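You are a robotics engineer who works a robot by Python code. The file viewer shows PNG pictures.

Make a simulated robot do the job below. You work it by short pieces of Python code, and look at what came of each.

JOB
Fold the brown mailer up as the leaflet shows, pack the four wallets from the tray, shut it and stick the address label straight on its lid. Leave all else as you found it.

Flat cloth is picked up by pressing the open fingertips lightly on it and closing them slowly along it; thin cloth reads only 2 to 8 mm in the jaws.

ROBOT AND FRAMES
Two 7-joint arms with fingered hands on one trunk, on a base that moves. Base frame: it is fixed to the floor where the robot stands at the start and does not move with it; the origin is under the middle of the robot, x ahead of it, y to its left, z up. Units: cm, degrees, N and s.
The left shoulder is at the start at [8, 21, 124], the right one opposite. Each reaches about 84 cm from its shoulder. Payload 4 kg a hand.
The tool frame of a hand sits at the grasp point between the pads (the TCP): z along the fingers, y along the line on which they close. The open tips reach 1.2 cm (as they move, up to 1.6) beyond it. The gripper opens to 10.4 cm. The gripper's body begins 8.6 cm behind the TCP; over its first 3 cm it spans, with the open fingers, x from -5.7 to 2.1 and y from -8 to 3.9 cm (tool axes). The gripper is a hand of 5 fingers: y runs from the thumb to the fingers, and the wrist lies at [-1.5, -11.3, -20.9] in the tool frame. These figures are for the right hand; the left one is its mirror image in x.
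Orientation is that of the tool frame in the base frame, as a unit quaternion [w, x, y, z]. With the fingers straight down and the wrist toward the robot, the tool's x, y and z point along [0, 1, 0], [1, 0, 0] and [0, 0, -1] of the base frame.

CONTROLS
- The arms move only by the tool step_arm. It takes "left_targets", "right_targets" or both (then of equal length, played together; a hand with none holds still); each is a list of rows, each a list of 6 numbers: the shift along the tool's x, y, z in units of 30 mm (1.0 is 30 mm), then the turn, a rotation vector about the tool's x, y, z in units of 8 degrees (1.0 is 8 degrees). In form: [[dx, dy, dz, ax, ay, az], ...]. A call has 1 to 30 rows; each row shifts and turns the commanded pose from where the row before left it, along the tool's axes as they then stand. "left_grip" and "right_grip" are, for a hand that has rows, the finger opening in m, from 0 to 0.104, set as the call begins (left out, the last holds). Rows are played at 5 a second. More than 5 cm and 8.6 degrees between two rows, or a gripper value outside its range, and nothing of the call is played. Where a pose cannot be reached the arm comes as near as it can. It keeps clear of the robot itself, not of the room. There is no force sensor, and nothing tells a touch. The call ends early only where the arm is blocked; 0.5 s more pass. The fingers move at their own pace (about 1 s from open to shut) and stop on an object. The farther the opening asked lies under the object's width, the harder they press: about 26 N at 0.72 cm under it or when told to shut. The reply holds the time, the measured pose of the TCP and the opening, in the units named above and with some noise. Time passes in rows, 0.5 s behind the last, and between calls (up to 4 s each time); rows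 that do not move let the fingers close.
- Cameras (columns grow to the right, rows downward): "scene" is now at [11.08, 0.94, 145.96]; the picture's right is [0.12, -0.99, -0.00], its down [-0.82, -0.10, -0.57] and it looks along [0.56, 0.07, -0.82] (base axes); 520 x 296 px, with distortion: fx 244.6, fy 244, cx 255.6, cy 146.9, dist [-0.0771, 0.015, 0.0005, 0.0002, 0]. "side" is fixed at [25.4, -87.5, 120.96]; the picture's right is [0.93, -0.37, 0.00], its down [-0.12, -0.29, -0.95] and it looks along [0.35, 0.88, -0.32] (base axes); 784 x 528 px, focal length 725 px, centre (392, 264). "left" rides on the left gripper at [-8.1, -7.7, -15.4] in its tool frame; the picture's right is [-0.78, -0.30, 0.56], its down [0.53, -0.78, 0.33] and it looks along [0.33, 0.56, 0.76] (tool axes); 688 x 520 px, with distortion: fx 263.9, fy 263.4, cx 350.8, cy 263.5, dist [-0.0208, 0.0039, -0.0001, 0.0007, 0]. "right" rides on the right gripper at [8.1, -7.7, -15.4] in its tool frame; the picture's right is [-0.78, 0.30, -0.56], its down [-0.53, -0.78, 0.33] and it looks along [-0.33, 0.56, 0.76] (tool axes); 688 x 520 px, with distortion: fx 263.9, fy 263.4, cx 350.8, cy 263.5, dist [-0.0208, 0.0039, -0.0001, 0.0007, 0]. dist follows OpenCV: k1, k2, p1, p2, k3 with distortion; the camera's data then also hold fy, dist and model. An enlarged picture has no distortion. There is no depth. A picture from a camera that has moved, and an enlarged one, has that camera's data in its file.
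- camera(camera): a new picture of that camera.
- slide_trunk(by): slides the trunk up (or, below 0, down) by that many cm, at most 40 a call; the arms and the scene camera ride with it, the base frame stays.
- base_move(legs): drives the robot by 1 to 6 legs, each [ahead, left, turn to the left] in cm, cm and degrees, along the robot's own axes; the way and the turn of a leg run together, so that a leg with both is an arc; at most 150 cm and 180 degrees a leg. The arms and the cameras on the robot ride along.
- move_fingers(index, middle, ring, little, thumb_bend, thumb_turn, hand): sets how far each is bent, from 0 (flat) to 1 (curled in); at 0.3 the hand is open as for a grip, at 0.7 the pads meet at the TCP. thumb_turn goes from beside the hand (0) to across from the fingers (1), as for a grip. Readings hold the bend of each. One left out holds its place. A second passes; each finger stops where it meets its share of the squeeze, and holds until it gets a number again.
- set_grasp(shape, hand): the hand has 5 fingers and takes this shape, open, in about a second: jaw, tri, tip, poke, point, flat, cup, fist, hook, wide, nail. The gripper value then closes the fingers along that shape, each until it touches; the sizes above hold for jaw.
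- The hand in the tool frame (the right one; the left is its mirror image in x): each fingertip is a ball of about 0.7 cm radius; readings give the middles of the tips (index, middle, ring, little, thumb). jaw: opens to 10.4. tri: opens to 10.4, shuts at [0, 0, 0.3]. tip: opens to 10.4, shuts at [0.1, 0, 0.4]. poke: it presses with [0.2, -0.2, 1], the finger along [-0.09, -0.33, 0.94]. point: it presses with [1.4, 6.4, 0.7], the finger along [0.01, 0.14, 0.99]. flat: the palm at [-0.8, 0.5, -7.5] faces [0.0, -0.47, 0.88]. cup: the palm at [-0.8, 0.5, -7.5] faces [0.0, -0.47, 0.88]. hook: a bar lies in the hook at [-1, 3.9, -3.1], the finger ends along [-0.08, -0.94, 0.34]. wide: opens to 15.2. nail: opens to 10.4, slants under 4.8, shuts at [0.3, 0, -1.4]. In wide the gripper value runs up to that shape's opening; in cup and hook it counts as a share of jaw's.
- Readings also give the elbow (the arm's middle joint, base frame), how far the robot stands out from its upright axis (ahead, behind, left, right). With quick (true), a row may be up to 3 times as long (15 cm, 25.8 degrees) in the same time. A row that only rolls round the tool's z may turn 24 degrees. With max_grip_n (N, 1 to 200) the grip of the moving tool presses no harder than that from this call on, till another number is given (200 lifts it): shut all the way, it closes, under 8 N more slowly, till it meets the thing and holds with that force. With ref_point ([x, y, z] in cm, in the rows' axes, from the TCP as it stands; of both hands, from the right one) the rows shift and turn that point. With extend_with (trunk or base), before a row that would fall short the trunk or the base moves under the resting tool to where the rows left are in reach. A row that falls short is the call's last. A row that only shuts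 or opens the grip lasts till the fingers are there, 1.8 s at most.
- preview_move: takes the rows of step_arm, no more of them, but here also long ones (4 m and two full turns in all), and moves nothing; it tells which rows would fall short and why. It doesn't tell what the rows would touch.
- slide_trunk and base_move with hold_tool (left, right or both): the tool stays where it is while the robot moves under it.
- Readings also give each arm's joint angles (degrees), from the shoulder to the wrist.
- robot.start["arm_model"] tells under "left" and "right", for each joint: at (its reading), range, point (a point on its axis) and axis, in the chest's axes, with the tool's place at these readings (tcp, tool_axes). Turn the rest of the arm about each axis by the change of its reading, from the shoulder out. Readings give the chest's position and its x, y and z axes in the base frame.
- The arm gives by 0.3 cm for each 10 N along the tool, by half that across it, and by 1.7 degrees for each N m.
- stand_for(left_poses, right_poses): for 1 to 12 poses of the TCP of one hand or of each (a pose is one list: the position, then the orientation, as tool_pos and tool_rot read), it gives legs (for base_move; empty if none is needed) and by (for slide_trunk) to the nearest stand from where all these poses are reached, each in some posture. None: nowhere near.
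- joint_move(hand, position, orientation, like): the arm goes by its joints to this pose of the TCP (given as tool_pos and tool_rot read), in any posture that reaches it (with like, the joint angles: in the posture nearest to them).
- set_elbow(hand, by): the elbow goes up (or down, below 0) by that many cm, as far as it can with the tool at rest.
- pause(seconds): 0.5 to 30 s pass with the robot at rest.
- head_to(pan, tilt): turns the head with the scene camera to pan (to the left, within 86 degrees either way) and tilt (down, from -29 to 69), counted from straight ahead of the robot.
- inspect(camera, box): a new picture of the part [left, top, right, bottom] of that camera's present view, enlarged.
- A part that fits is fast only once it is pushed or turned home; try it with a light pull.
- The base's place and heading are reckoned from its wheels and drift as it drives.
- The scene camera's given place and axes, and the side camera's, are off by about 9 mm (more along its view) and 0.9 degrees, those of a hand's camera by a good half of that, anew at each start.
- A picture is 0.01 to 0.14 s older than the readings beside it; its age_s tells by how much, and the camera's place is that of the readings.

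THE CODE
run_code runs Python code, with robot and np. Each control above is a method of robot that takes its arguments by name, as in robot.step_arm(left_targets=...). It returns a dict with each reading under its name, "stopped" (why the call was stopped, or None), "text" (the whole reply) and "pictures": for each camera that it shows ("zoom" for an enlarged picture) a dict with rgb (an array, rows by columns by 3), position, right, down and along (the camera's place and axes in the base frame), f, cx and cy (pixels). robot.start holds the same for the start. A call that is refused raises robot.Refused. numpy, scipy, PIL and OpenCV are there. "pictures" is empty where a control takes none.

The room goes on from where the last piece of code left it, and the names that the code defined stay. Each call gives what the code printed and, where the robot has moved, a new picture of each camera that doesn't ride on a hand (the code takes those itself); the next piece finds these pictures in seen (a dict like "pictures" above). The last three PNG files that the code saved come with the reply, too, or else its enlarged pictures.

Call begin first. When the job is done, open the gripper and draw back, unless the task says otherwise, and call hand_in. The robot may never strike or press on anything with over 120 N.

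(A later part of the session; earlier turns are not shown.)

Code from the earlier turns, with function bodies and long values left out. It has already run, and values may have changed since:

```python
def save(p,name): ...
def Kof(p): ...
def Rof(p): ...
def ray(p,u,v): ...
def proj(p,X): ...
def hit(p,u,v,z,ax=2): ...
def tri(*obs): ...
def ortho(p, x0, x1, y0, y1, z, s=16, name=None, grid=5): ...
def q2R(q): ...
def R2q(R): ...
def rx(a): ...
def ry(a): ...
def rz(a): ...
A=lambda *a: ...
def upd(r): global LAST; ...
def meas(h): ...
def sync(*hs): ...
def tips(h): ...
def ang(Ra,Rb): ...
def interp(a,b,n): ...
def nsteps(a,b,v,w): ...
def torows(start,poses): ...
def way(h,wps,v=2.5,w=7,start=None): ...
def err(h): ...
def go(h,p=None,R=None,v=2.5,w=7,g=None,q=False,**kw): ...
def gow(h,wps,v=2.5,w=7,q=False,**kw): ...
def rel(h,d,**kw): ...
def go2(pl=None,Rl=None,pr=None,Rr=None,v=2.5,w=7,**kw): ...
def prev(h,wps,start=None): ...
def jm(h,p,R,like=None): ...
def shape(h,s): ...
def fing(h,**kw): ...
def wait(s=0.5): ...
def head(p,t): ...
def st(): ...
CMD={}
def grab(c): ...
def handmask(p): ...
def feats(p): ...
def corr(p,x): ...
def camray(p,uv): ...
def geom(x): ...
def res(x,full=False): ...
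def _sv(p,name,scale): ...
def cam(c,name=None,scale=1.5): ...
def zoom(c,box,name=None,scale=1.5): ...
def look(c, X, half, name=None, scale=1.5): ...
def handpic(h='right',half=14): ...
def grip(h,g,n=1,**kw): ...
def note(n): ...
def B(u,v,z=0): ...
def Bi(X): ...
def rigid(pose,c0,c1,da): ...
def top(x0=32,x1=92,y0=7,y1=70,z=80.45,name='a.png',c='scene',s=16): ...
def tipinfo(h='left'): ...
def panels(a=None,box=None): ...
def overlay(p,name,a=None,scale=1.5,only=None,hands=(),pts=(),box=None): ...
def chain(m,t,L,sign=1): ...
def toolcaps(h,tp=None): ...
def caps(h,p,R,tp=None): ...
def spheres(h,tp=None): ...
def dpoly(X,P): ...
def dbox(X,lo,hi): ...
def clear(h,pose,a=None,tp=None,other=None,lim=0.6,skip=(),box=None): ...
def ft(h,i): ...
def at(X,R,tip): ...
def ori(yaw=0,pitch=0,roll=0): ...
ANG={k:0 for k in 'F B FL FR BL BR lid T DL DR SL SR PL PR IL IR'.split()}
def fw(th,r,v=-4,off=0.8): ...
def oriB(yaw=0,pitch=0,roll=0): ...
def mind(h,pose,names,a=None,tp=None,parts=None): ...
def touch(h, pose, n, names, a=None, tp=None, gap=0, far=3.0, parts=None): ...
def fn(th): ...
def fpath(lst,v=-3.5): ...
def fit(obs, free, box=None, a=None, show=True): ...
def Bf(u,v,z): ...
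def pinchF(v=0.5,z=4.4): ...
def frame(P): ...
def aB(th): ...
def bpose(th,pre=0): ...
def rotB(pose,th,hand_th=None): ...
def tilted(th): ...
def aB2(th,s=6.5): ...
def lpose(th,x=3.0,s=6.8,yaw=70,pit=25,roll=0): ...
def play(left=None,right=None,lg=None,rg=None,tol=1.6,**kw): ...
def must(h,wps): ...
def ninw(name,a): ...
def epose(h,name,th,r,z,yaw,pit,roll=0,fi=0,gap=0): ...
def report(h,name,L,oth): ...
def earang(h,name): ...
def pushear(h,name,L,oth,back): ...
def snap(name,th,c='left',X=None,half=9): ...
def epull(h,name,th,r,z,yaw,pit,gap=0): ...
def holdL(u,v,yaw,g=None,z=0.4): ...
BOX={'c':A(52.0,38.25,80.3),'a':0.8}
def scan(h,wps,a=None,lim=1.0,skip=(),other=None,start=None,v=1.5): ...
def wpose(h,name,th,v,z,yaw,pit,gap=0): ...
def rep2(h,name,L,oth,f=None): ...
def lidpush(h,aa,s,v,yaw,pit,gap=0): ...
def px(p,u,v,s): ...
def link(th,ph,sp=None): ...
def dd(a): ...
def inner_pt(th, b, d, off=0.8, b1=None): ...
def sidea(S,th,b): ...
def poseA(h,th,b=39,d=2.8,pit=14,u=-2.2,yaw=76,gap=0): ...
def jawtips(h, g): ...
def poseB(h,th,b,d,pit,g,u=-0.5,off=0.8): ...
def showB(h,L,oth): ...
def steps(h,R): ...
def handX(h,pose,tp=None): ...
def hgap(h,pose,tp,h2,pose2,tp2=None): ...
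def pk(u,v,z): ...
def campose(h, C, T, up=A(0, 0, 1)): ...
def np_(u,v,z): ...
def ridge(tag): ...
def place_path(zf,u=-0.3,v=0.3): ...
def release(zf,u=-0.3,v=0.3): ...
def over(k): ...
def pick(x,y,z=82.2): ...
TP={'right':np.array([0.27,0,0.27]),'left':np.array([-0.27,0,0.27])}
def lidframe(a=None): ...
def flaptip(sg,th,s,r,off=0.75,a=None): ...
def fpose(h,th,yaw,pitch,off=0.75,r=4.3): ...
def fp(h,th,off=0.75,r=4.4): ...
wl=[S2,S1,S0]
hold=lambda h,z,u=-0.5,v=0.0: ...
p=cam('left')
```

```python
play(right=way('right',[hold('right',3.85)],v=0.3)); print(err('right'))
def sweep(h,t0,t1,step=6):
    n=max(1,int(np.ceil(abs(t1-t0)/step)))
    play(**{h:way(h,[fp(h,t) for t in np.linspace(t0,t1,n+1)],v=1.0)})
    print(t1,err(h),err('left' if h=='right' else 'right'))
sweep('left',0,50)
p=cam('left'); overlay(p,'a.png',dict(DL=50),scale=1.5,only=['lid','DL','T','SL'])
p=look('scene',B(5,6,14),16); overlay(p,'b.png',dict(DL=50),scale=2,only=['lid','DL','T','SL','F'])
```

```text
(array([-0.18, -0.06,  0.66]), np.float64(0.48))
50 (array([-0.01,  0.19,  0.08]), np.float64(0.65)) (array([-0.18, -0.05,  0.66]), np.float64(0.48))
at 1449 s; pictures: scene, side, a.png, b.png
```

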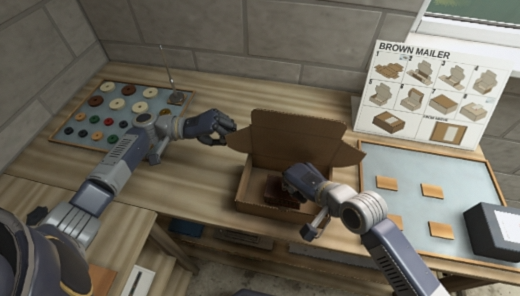

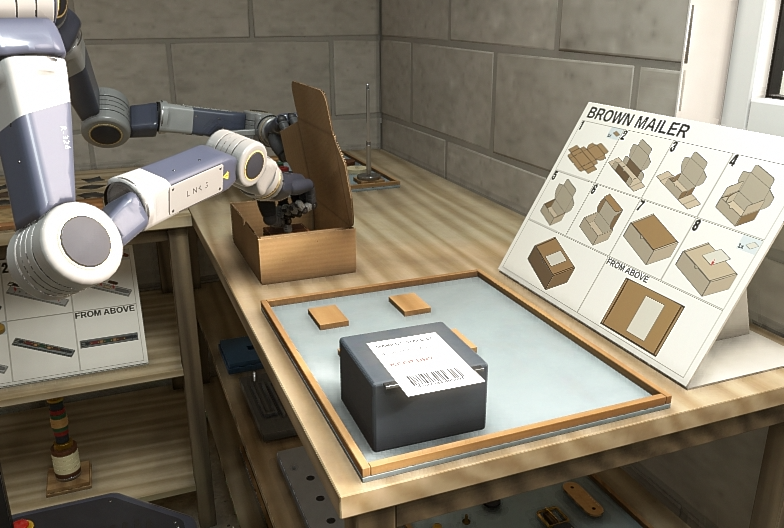

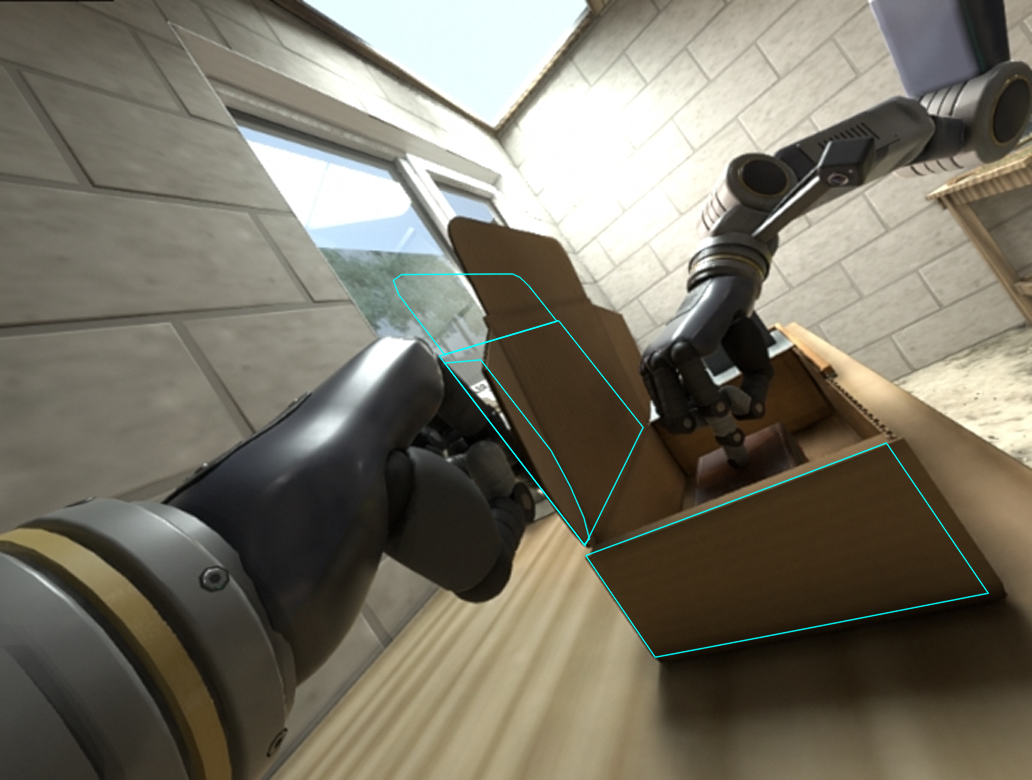

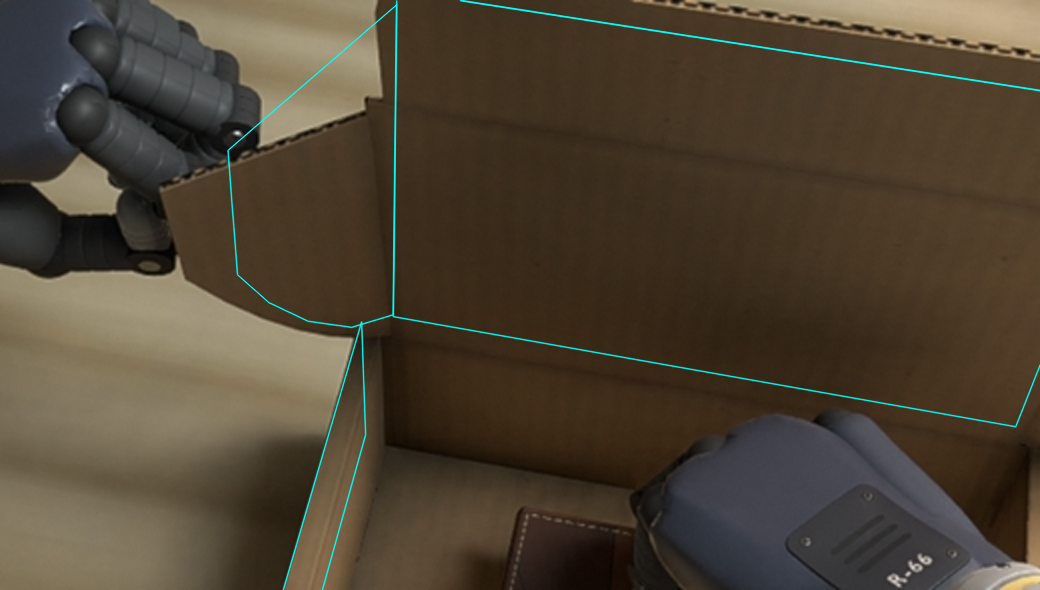

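```python
ps=p
pl=cam('left')
bx,aa=fit([(ps,'DL',5,160,187,2),(ps,'DL',4,185,280,2),(ps,'lid',2,366,99,2),(pl,'lid',2,487,318,1.5),(pl,'lid',1,590,300,1.5)],['lid','DL'],a=dict(B=90,DL=25))
overlay(ps,'b.png',aa,scale=2,only=['lid','DL','T','SL','F'])
print(clear('left',CMD['left'],aa,lim=0.8), Bi(tips('left')[0]))
print(clear('right',CMD['right'],aa,lim=3))
```

```text
fit {'c': array([53.34, 29.86, 80.3 ]), 'a': np.float64(-0.14505725911639944)} {'lid': np.float64(11.0), 'DL': np.float64(23.2)} res [0.16 0.22 0.08 0.1  0.19]
ix3/DL:-0.3 ix2/DL:-0.2 ix1/DL:0.2 [ 5.57 14.23 13.34]
th1/F:1.4 th2/F:2 palm/lid:2.5 lt1/lid:2.8 ix3/base:3
at 1449 s; pictures: b.png
```

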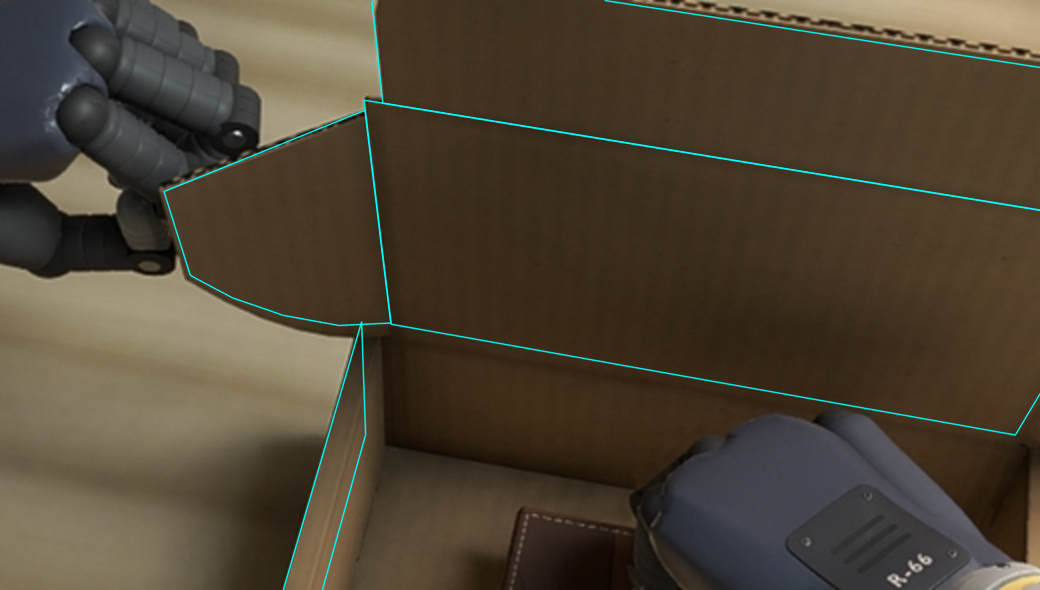

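```python
def lida(th): return dict(B=float(np.interp(th,[0,15,100,122],[87.5,90,90,88.5])),lid=float(np.interp(th,[0,23,45,70,90,122],[-1.5,11,14,11,6,0])))
def fq(h,th,off=0.75,r=4.6,a=None):
    sg=1 if h=='left' else -1
    s=np.interp(th,[30,90],[5.3,7.0])
    yaw=np.interp(th,[0,50,122],[86,80,64]); pitch=np.interp(th,[0,30,70],[46,54,60])
    return at(flaptip(sg,th,s,r,off,a or lida(th)),oriB(-sg*yaw,pitch),TP[h])
w=[fq('left',t,r=np.interp(t,[25,42],[3.9,4.6])) for t in np.arange(28,76,5)]
for P,t in zip(w,np.arange(28,76,5)): print(t,Bi(P[0]).round(1),clear('left',P,dict(lida(t),DL=t),lim=0.5))
play(left=way('left',w,v=1.0)); print(err('left'),err('right'))
pl=cam('left'); overlay(pl,'a.png',dict(lida(73),DL=73),scale=1.5,only=['lid','DL','T','SL'])
ps=look('scene',B(5,6,14),16); overlay(ps,'b.png',dict(lida(73),DL=73),scale=2,only=['lid','DL','T','SL','F'])
```

```text
28 [ 5.6 14.9 12.5] ix3/DL:-0 ix2/DL:0.2
33 [ 5.1 15.  12.5] ix3/DL:-0.1 ix2/DL:0.3
38 [ 4.6 15.  12.5] ix3/DL:-0.1 ix2/DL:0.4
43 [ 4.  14.9 12.5] ix3/DL:-0.1 ix2/DL:0.4
48 [ 3.7 14.7 12.5] ix3/DL:-0.1 ix2/DL:0.5
53 [ 3.4 14.4 12.6] ix3/DL:-0.1 ix2/DL:0.5
58 [ 3.1 14.1 12.8] ix3/DL:-0.1 ix2/DL:0.5
63 [ 2.9 13.8 12.9] ix3/DL:-0.1
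68 [ 2.7 13.5 13. ] ix3/DL:-0.1
73 [ 2.6 13.1 13.2] ix3/DL:-0.1
(array([-0.08,  0.35,  0.19]), np.float64(0.29)) (array([-0.12,  0.15,  0.66]), np.float64(0.48))
at 1451 s; pictures: scene, side, a.png, b.png
```

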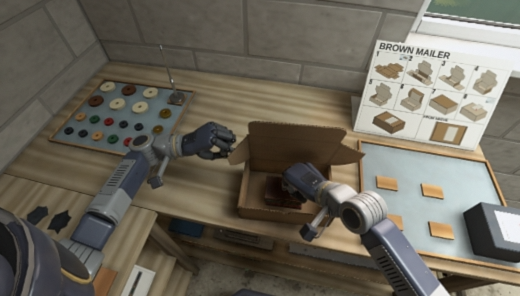

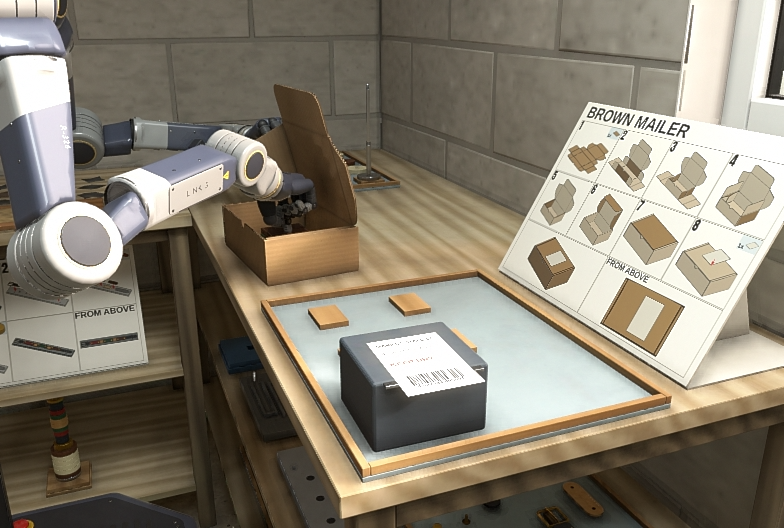

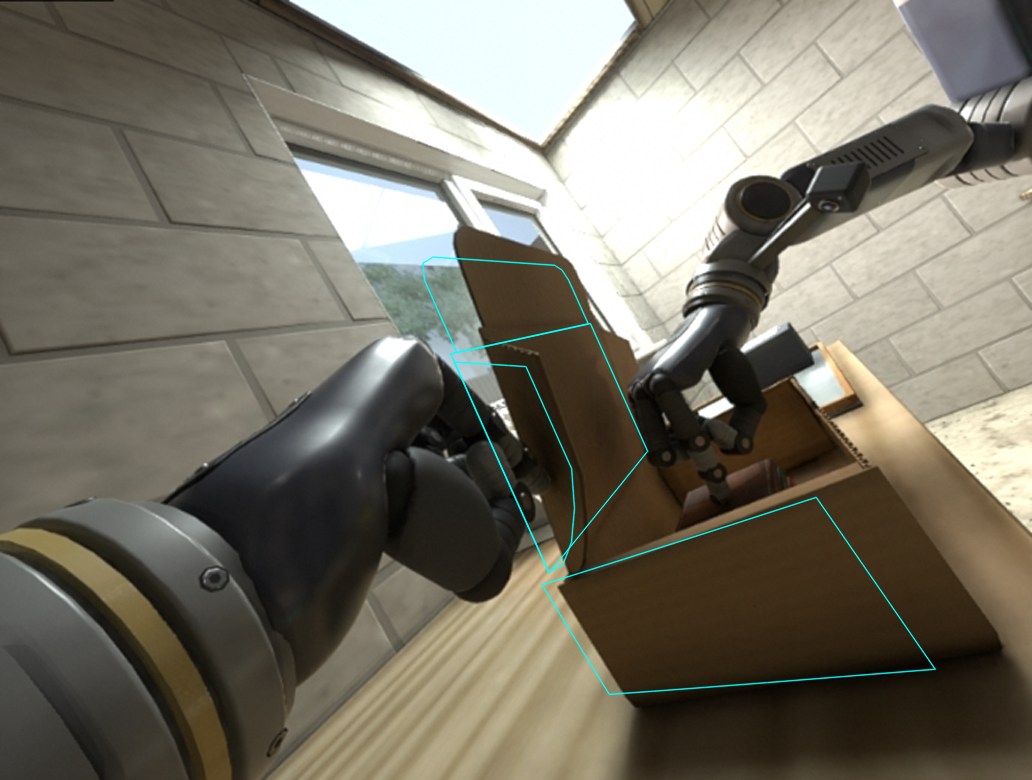

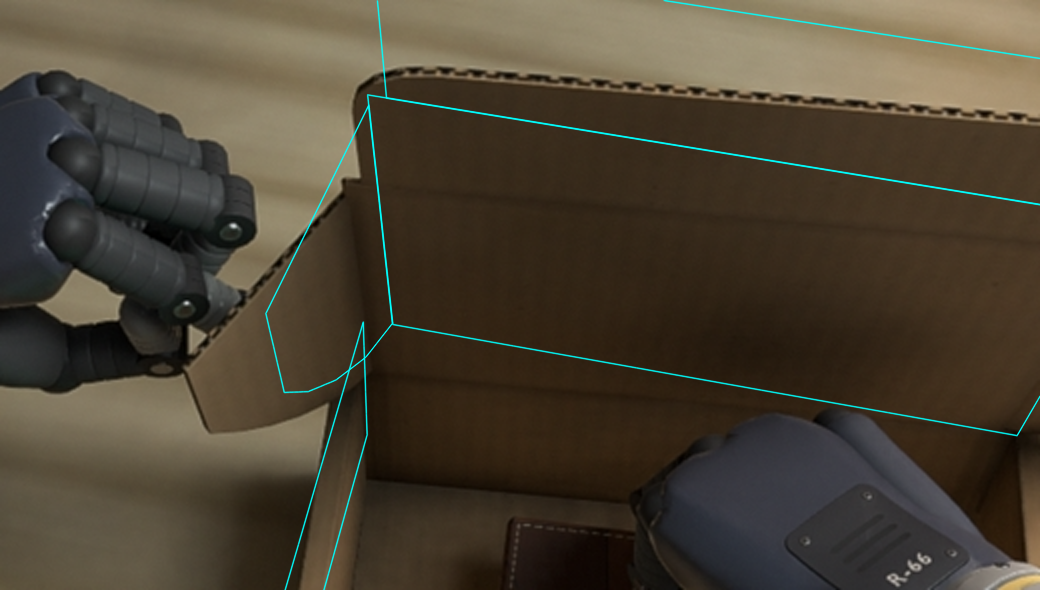

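```python
bx,aa=fit([(ps,'DL',5,185,372,2),(ps,'DL',4,209,432,2),(ps,'lid',2,343,180,2),(pl,'lid',2,480,328,1.5),(pl,'DL',5,538,354,1.5),(pl,'SL',1,560,588,1.5),(pl,'SL',0,637,707,1.5),(pl,'SL',2,874,468,1.5),(pl,'SL',3,998,648,1.5)],['x','y','a','lid','DL'],a=dict(B=90,DL=45,lid=14))
BOX.update(bx)
pf=cam('scene'); overlay(pf,'b.png',aa,scale=2.6)
print(clear('left',CMD['left'],aa,lim=0.8), Bi(tips('left')[0]))
print(clear('right',CMD['right'],aa,lim=3),Bi(tips('right')[0]))
def inflap(h,a):
    o,es,ev,n=lidframe(a); sg=1 if h=='left' else -1; t=np.radians(a['DL' if sg>0 else 'DR'])
    q=tips(h)[0]-o-sg*10.75*ev; d=sg*ev*np.cos(t)+n*np.sin(t); m=-sg*ev*np.sin(t)+n*np.cos(t)
    return dict(s=round(q@es,2),r=round(q@d,2),off=round(-q@m,2))
print(inflap('left',aa))
```

```text
fit {'c': array([52.47, 29.82, 80.3 ]), 'a': np.float64(5.448622083609598)} {'lid': np.float64(14.8), 'DL': np.float64(52.6)} res [0.07 0.02 0.3  0.06 0.11 0.23 0.25 0.07 0.12]
ix3/DL:-0.3 ix2/DL:0.3 [ 4.37 13.1  13.08]
palm/lid:1.7 th1/F:1.8 lt1/lid:1.9 lt2/lid:2.4 th2/F:2.4 rg1/lid:2.6 rg2/lid:2.8 ix3/base:3 [0.48 0.35 4.53]
{'s': np.float64(6.3), 'r': np.float64(2.8), 'off': np.float64(0.81)}
at 1451 s; pictures: b.png
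```

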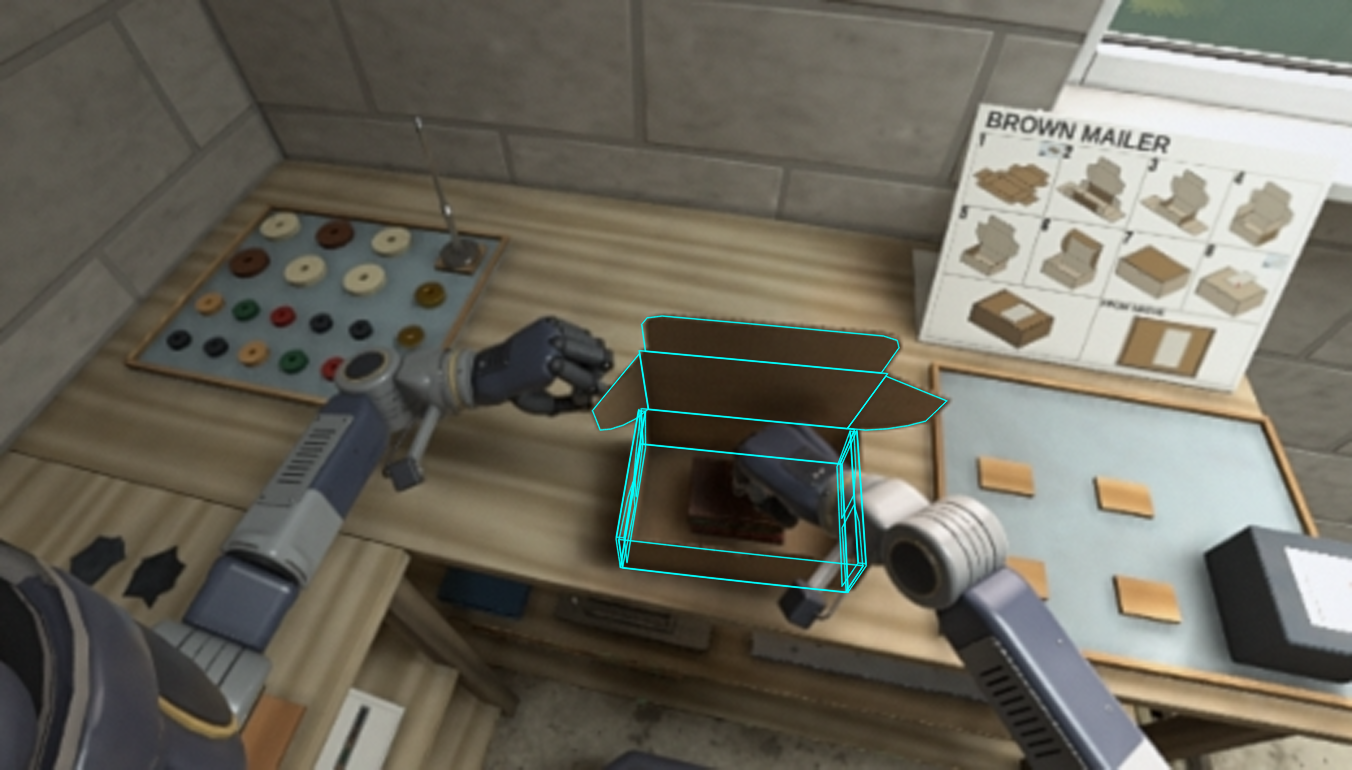

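```python
P=CMD['left']
w=[(P[0]+rz(BOX['a'])@np.array([0.8,1.5,0]),P[1]),(P[0]+rz(BOX['a'])@np.array([3.5,4.5,0]),P[1])]
print(rz(10)); must('left',w); gow('left',w,v=1.0)
wait(0.5)
pl=cam('left','a.png',1.5); ps=look('scene',B(5,6,14),16,'b.png',2)
```

```text
[[ 0.98 -0.17  0.  ]
 [ 0.17  0.98  0.  ]
 [ 0.    0.    1.  ]]
left at [58.82 47.92 93.69] err [-0.18  0.15  0.15] 0.29
at 1454 s; pictures: scene, side, a.png, b.png
```

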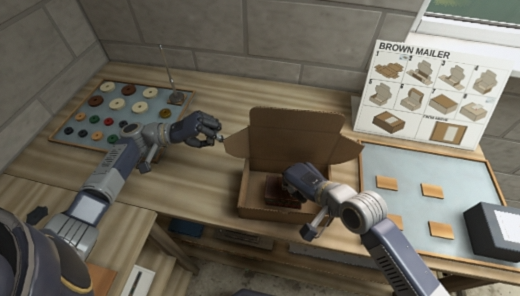

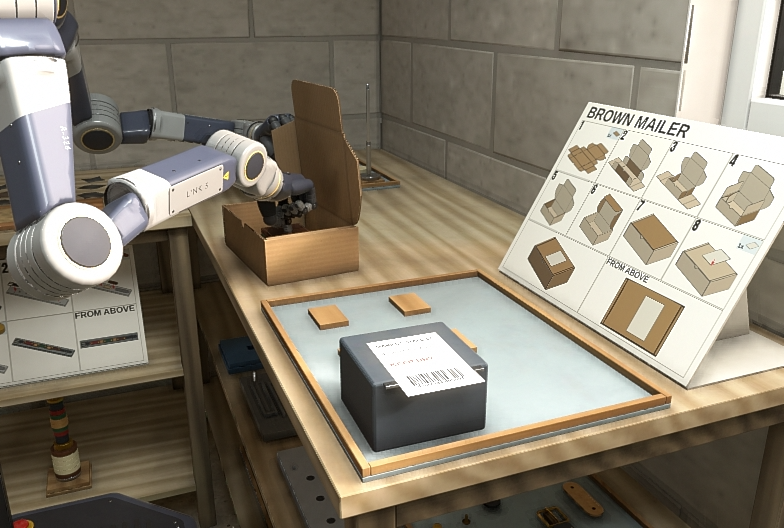

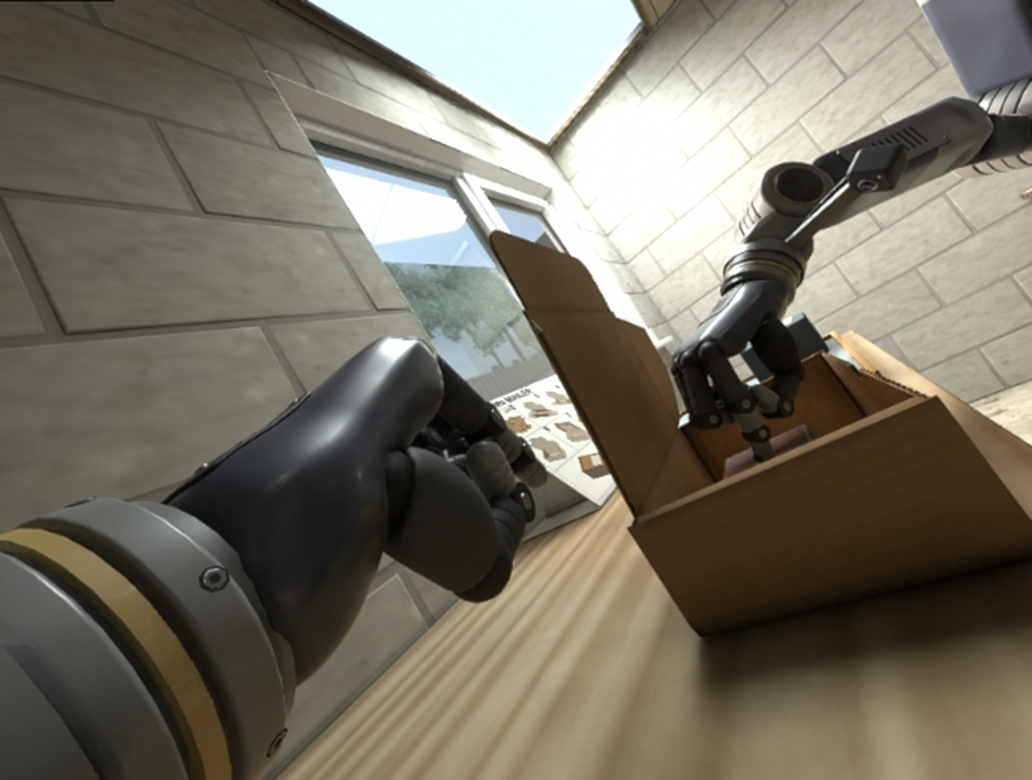

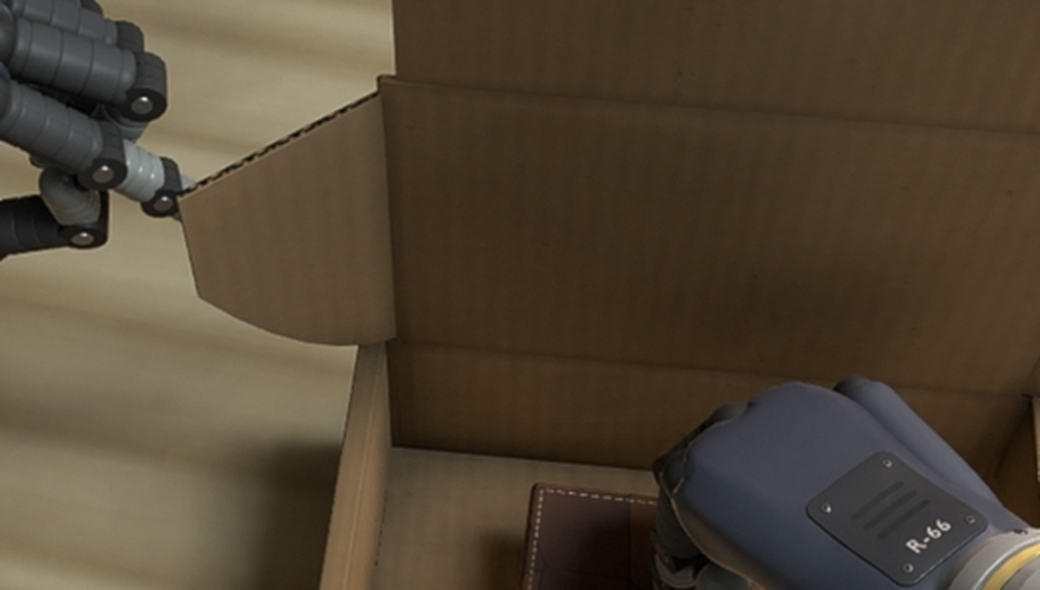

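```python
bx,aa=fit([(ps,'DL',5,179,197,2),(ps,'DL',4,198,297,2),(ps,'lid',2,379,77,2),(pl,'lid',2,525,313,1.5),(pl,'SL',1,630,529,1.5),(pl,'SL',0,702,637,1.5),(pl,'SL',2,938,397,1.5)],['x','y','a','lid','DL'],a=dict(B=89.5,DL=25,lid=5))
BOX.update(bx); ANG.update(B=89.5,lid=aa['lid'],DL=aa['DL'])
gow('right',[(CMD['right'][0]+[0,0,1.6],CMD['right'][1]),hold('right',5.3,u=0.0)],v=0.8)
play(right=way('right',[hold('right',3.4,u=0.0)],v=0.3)); print(err('right'),Bi(tips('right')[0]))
```

```text
fit {'c': array([52.11, 29.83, 80.3 ]), 'a': np.float64(4.315492363923989)} {'lid': np.float64(5.5), 'DL': np.float64(28.7)} res [0.11 0.03 0.22 0.17 0.29 0.36 0.17]
right at [52.25 29.66 85.92] err [-0.03  0.06  0.07] 0.38
(array([-0.19, -0.01,  1.06]), np.float64(0.8)) [-0.03 -0.04  4.45]
at 1457 s; pictures: scene, side
```

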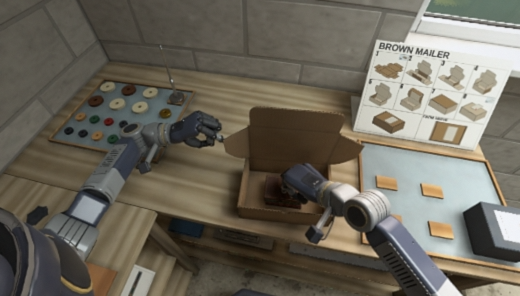

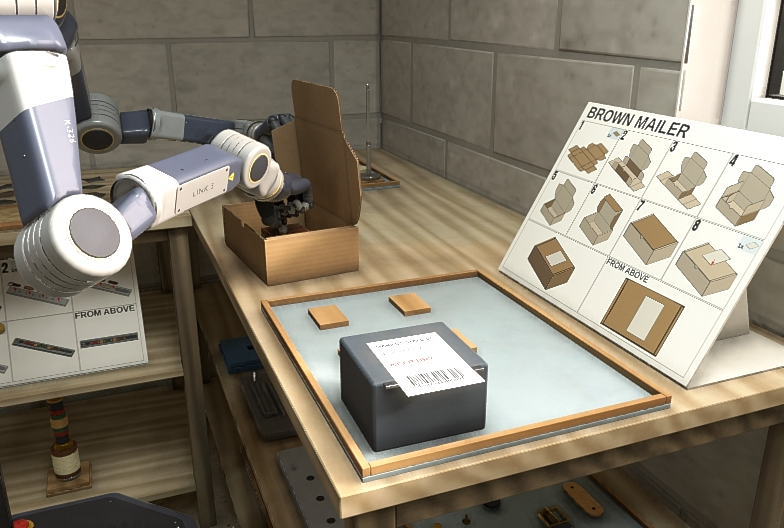

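```python
def lida(th): return dict(B=89.7,lid=float(np.interp(th,[25,50,75,100,122],[5.5,11,9,6,3])))
def fq(h,th,off=0.8,r=5.0,a=None):
    sg=1 if h=='left' else -1
    s=np.interp(th,[30,90],[6.2,7.4])
    yaw=np.interp(th,[0,50,122],[86,78,62]); pitch=np.interp(th,[0,30,70],[46,54,60])
    return at(flaptip(sg,th,s,r,off,a or lida(th)),oriB(-sg*yaw,pitch),TP[h])
w0=[fq('left',28,off=2.0)]
scan('left',w0,None,0.6)
w=[fq('left',t) for t in np.arange(28,101,8)]
must('left',w0+w)
play(left=way('left',w0+w,v=1.0)); print(err('left'),err('right'))
pl=cam('left'); overlay(pl,'a.png',dict(lida(100),DL=100),scale=1.5,only=['lid','DL','T','SL'])
ps=look('scene',B(5,6,14),16); overlay(ps,'b.png',dict(lida(100),DL=100),scale=2,only=['lid','DL','T','SL','F'])
```

```text
(array([-0.04,  0.12,  0.19]), np.float64(0.38)) (array([-0.18,  0.03,  1.1 ]), np.float64(0.9))
at 1460 s; pictures: scene, side, a.png, b.png
```

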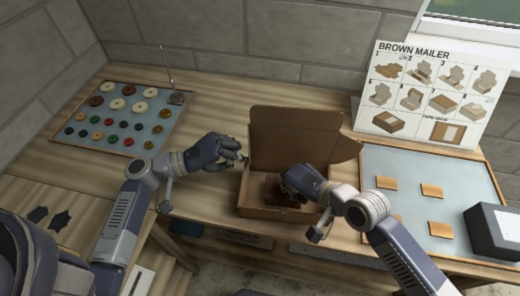

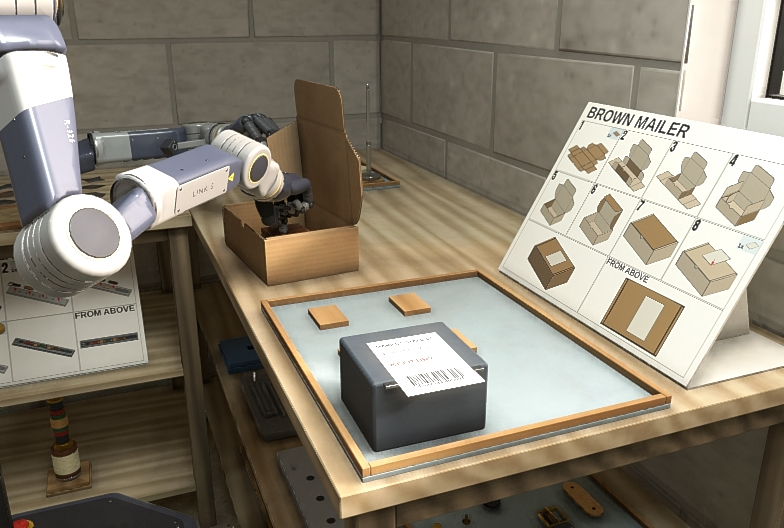

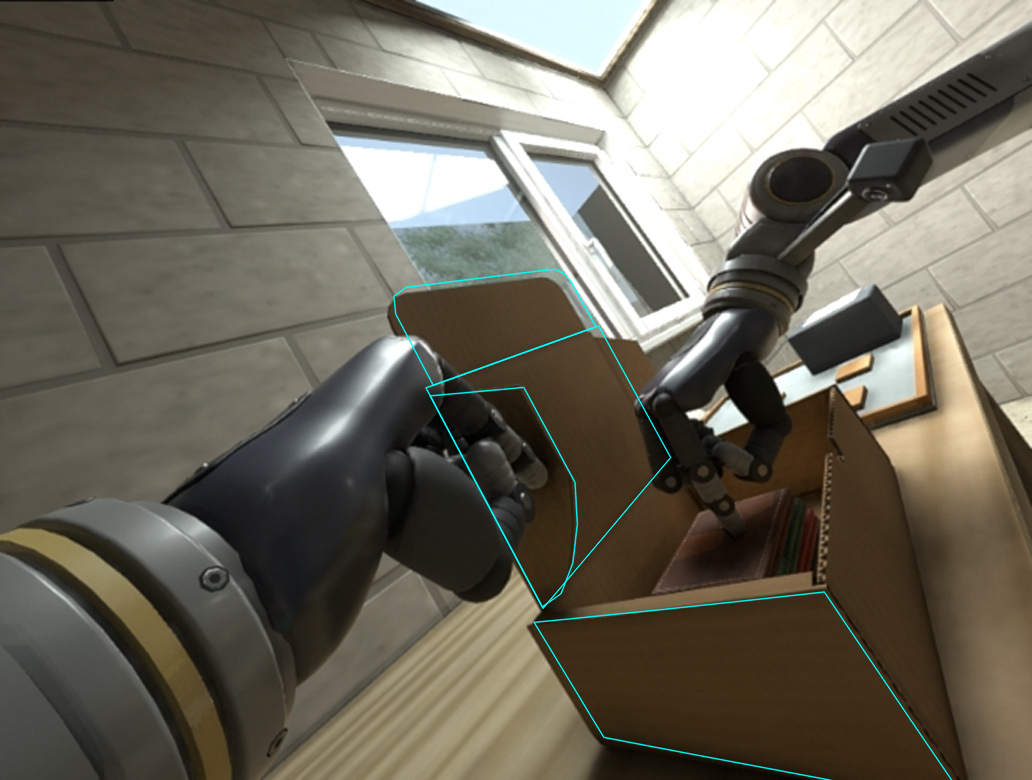

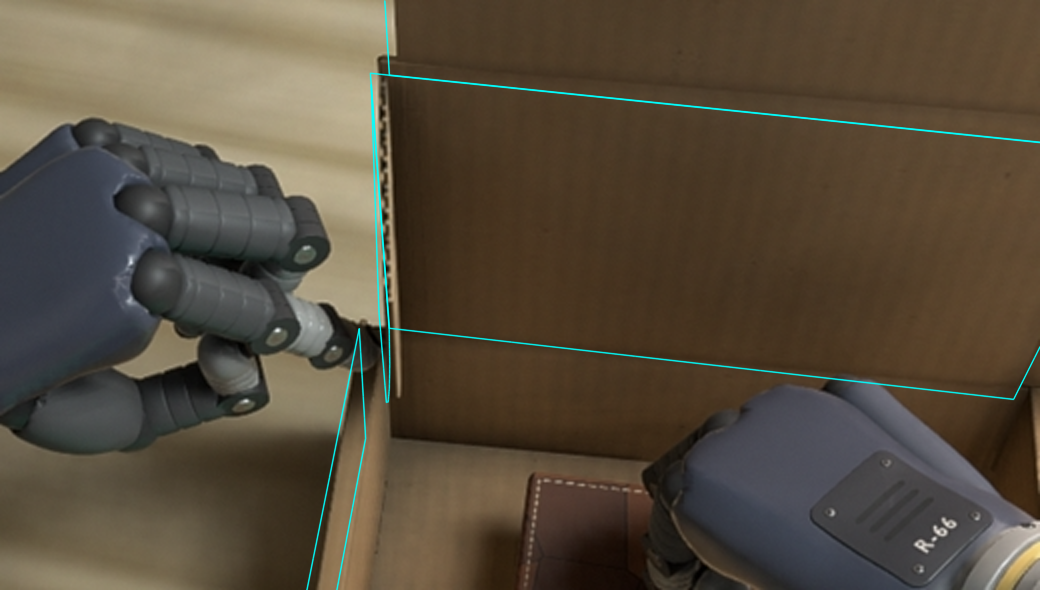

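```python
def peak(h,t0,t1,back=78,r=4.9):
    w=[fq(h,t,r=r) for t in np.linspace(t0,t1,max(2,int((t1-t0)/6)+1))]
    play(**{h:way(h,w,v=0.8)}); print(err(h),err('left' if h=='right' else 'right'))
    sg=1 if h=='left' else -1
    k='DL' if sg>0 else 'DR'
    p=look('scene',B(5,6*sg,14),16); overlay(p,'a.png',dict(lida(t1),**{k:t1}),scale=2,only=['lid',k])
    w=[fq(h,t,r=r) for t in np.linspace(t1,back,5)]+[fq(h,back,off=2.0,r=r)]
    play(**{h:way(h,w,v=0.8)})
    q=look('scene',B(5,6*sg,14),16,'b.png',2); return p,q,cam(h,'c.png',1.5)
pk_,ps,pl=peak('left',100,114)
```

```text
(array([-0.09,  0.1 , -0.04]), np.float64(0.34)) (array([-0.18,  0.04,  1.06]), np.float64(0.9))
at 1463 s; pictures: scene, side, a.png, b.png, c.png
```

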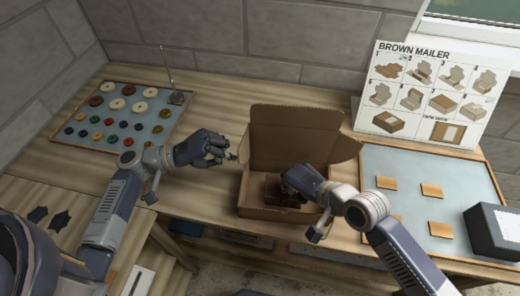

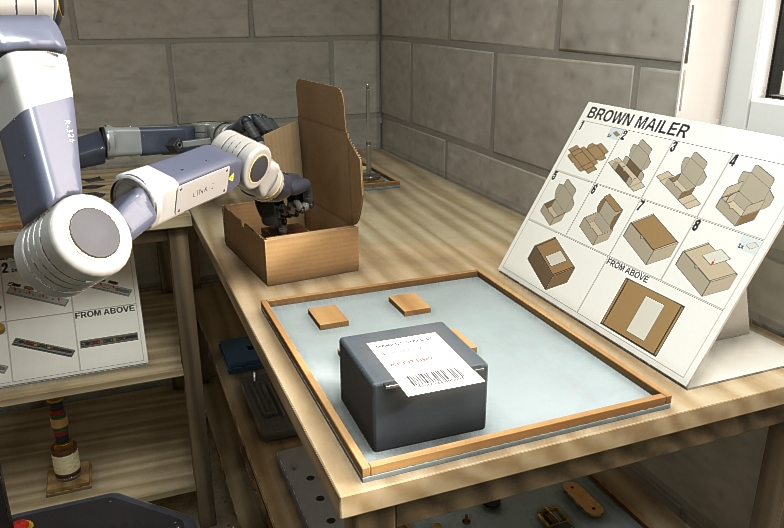

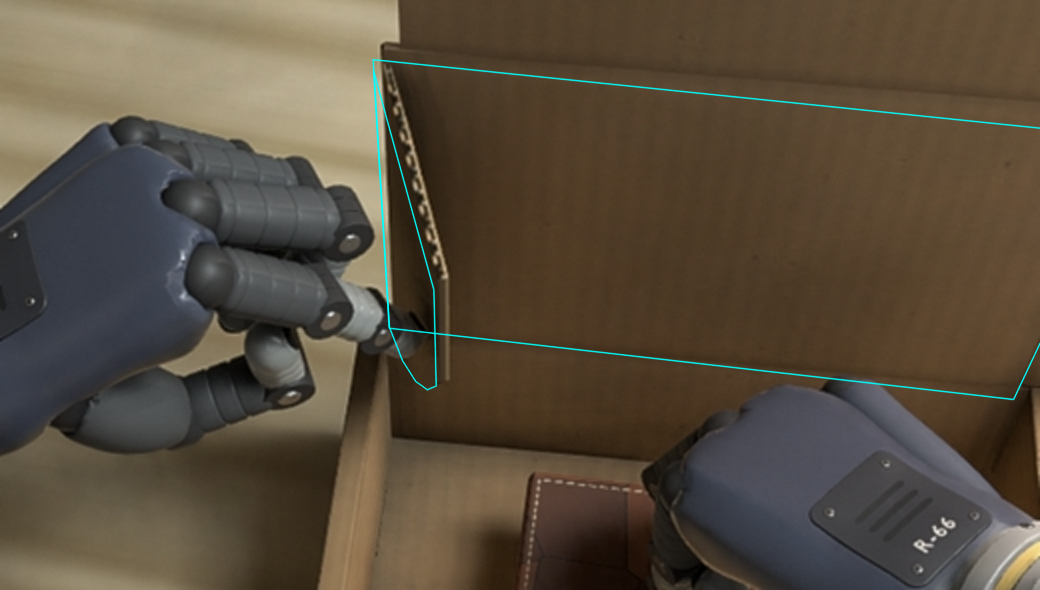

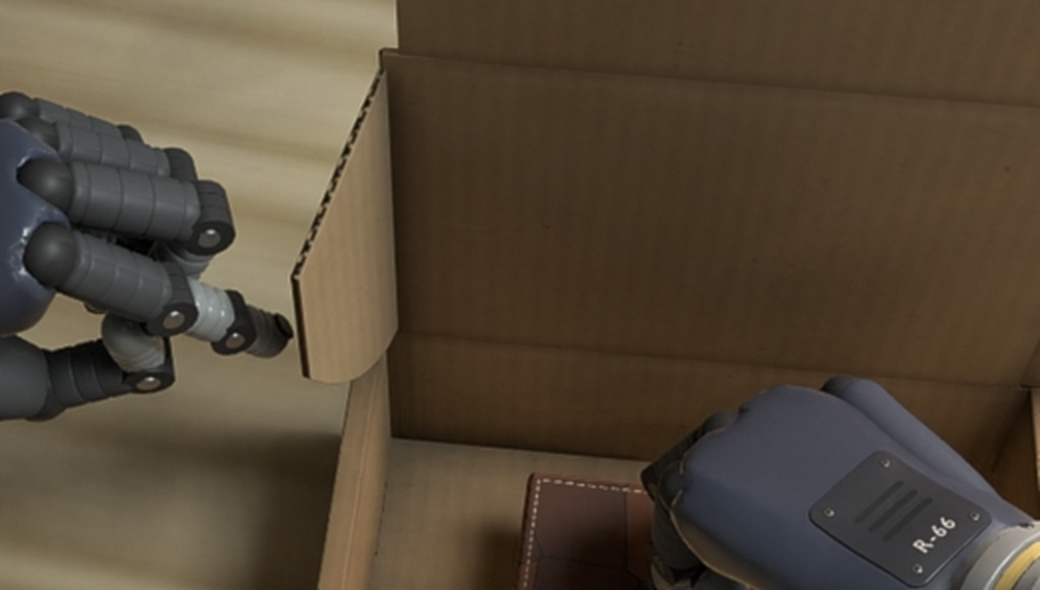

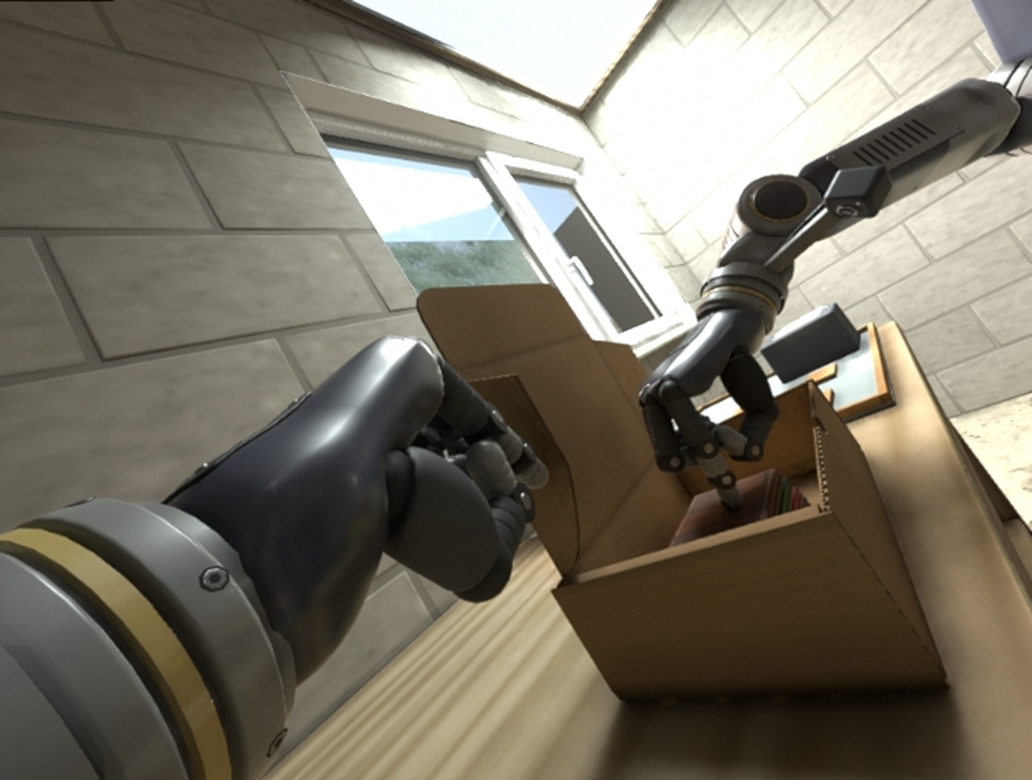

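```python
bx,aa=fit([(pk_,'DL',5,446,277,2),(pk_,'DL',4,447,379,2),(pk_,'lid',2,384,45,2),(pk_,'lid',3,392,331,2),(pk_,'lid',0,1022,387,2)],['x','y','a','lid','DL'],a=dict(B=89.7,DL=114,lid=4))
bx,aa=fit([(ps,'DL',5,295,279,2),(ps,'DL',4,305,376,2),(ps,'lid',2,383,50,2),(ps,'lid',3,395,331,2),(ps,'lid',0,1022,387,2)],['x','y','a','lid','DL'],a=dict(B=89.7,DL=80,lid=4))
print(inflap('left',aa))
```

```text
fit {'c': array([52.34, 29.39, 80.3 ]), 'a': np.float64(6.022318713368605)} {'lid': np.float64(1.8), 'DL': np.float64(113.0)} res [0.06 0.03 0.08 0.11 0.08]
fit {'c': array([52.36, 29.38, 80.3 ]), 'a': np.float64(5.9835265398680155)} {'lid': np.float64(2.8), 'DL': np.float64(72.5)} res [0.1  0.05 0.12 0.02 0.06]
{'s': np.float64(6.97), 'r': np.float64(5.83), 'off': np.float64(1.42)}
at 1463 s; pictures: none, as the robot has not moved
```

```python
BOX['c']=np.array([52.25,29.6,80.3]); BOX['a']=5.4
def lida(th): return dict(B=89.5,lid=float(np.interp(th,[25,50,75,100,115,135],[5.5,9,4,3,2,-1])))
def fq(h,th,off=0.8,r=5.0,a=None):
    sg=1 if h=='left' else -1
    s=np.interp(th,[30,90],[6.2,7.4])
    yaw=np.interp(th,[0,50,122,140],[86,78,60,52]); pitch=np.interp(th,[0,30,70],[46,54,60])
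    return at(flaptip(sg,th,s,r,off,a or lida(th)),oriB(-sg*yaw,pitch),TP[h])
for t in (114,126,138): print(t,clear('left',fq('left',t,r=4.8),dict(lida(t),DL=t),lim=1.2),hgap('left',fq('left',t),None,'right',CMD['right'],None))
def peak(h,t0,t1,back=82,r=4.8,hold_s=2.0):
    w=[fq(h,t,r=r) for t in np.linspace(t0,t1,max(2,int((t1-t0)/6)+1))]
    must(h,w)
    play(**{h:way(h,w,v=0.8)}); print(err(h),err('left' if h=='right' else 'right'),LAST[h+'_elbow'])
    wait(hold_s)
    sg=1 if h=='left' else -1
    k='DL' if sg>0 else 'DR'
    p=look('scene',B(5,6*sg,14),16,'a.png',2)
    w=[fq(h,t,r=r) for t in np.linspace(t1,back,5)]+[fq(h,back,off=2.8,r=r)]
    play(**{h:way(h,w,v=0.8)})
    q=look('scene',B(5,6*sg,14),16,'b.png',2); return p,q
pk_,ps=peak('left',72,126)
```

```text
114 ix3/DL:-0.1 ix2/DL:0.6 (np.float64(7.9), np.str_('ix3'), np.str_('palm'))
126 ix3/DL:-0.1 ix2/DL:0.7 md1/DL:1.1 md2/DL:1.2 (np.float64(7.4), np.str_('ix3'), np.str_('palm'))
138 ix3/DL:-0.1 ix2/DL:0.7 md1/DL:1 md2/DL:1.1 (np.float64(7.1), np.str_('ix3'), np.str_('palm'))
(array([-0.27,  0.16,  0.09]), np.float64(0.25)) (array([-0.18,  0.1 ,  1.25]), np.float64(0.9)) [11.42, 60.51, 94.55]
at 1471 s; pictures: scene, side, a.png, b.png
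```

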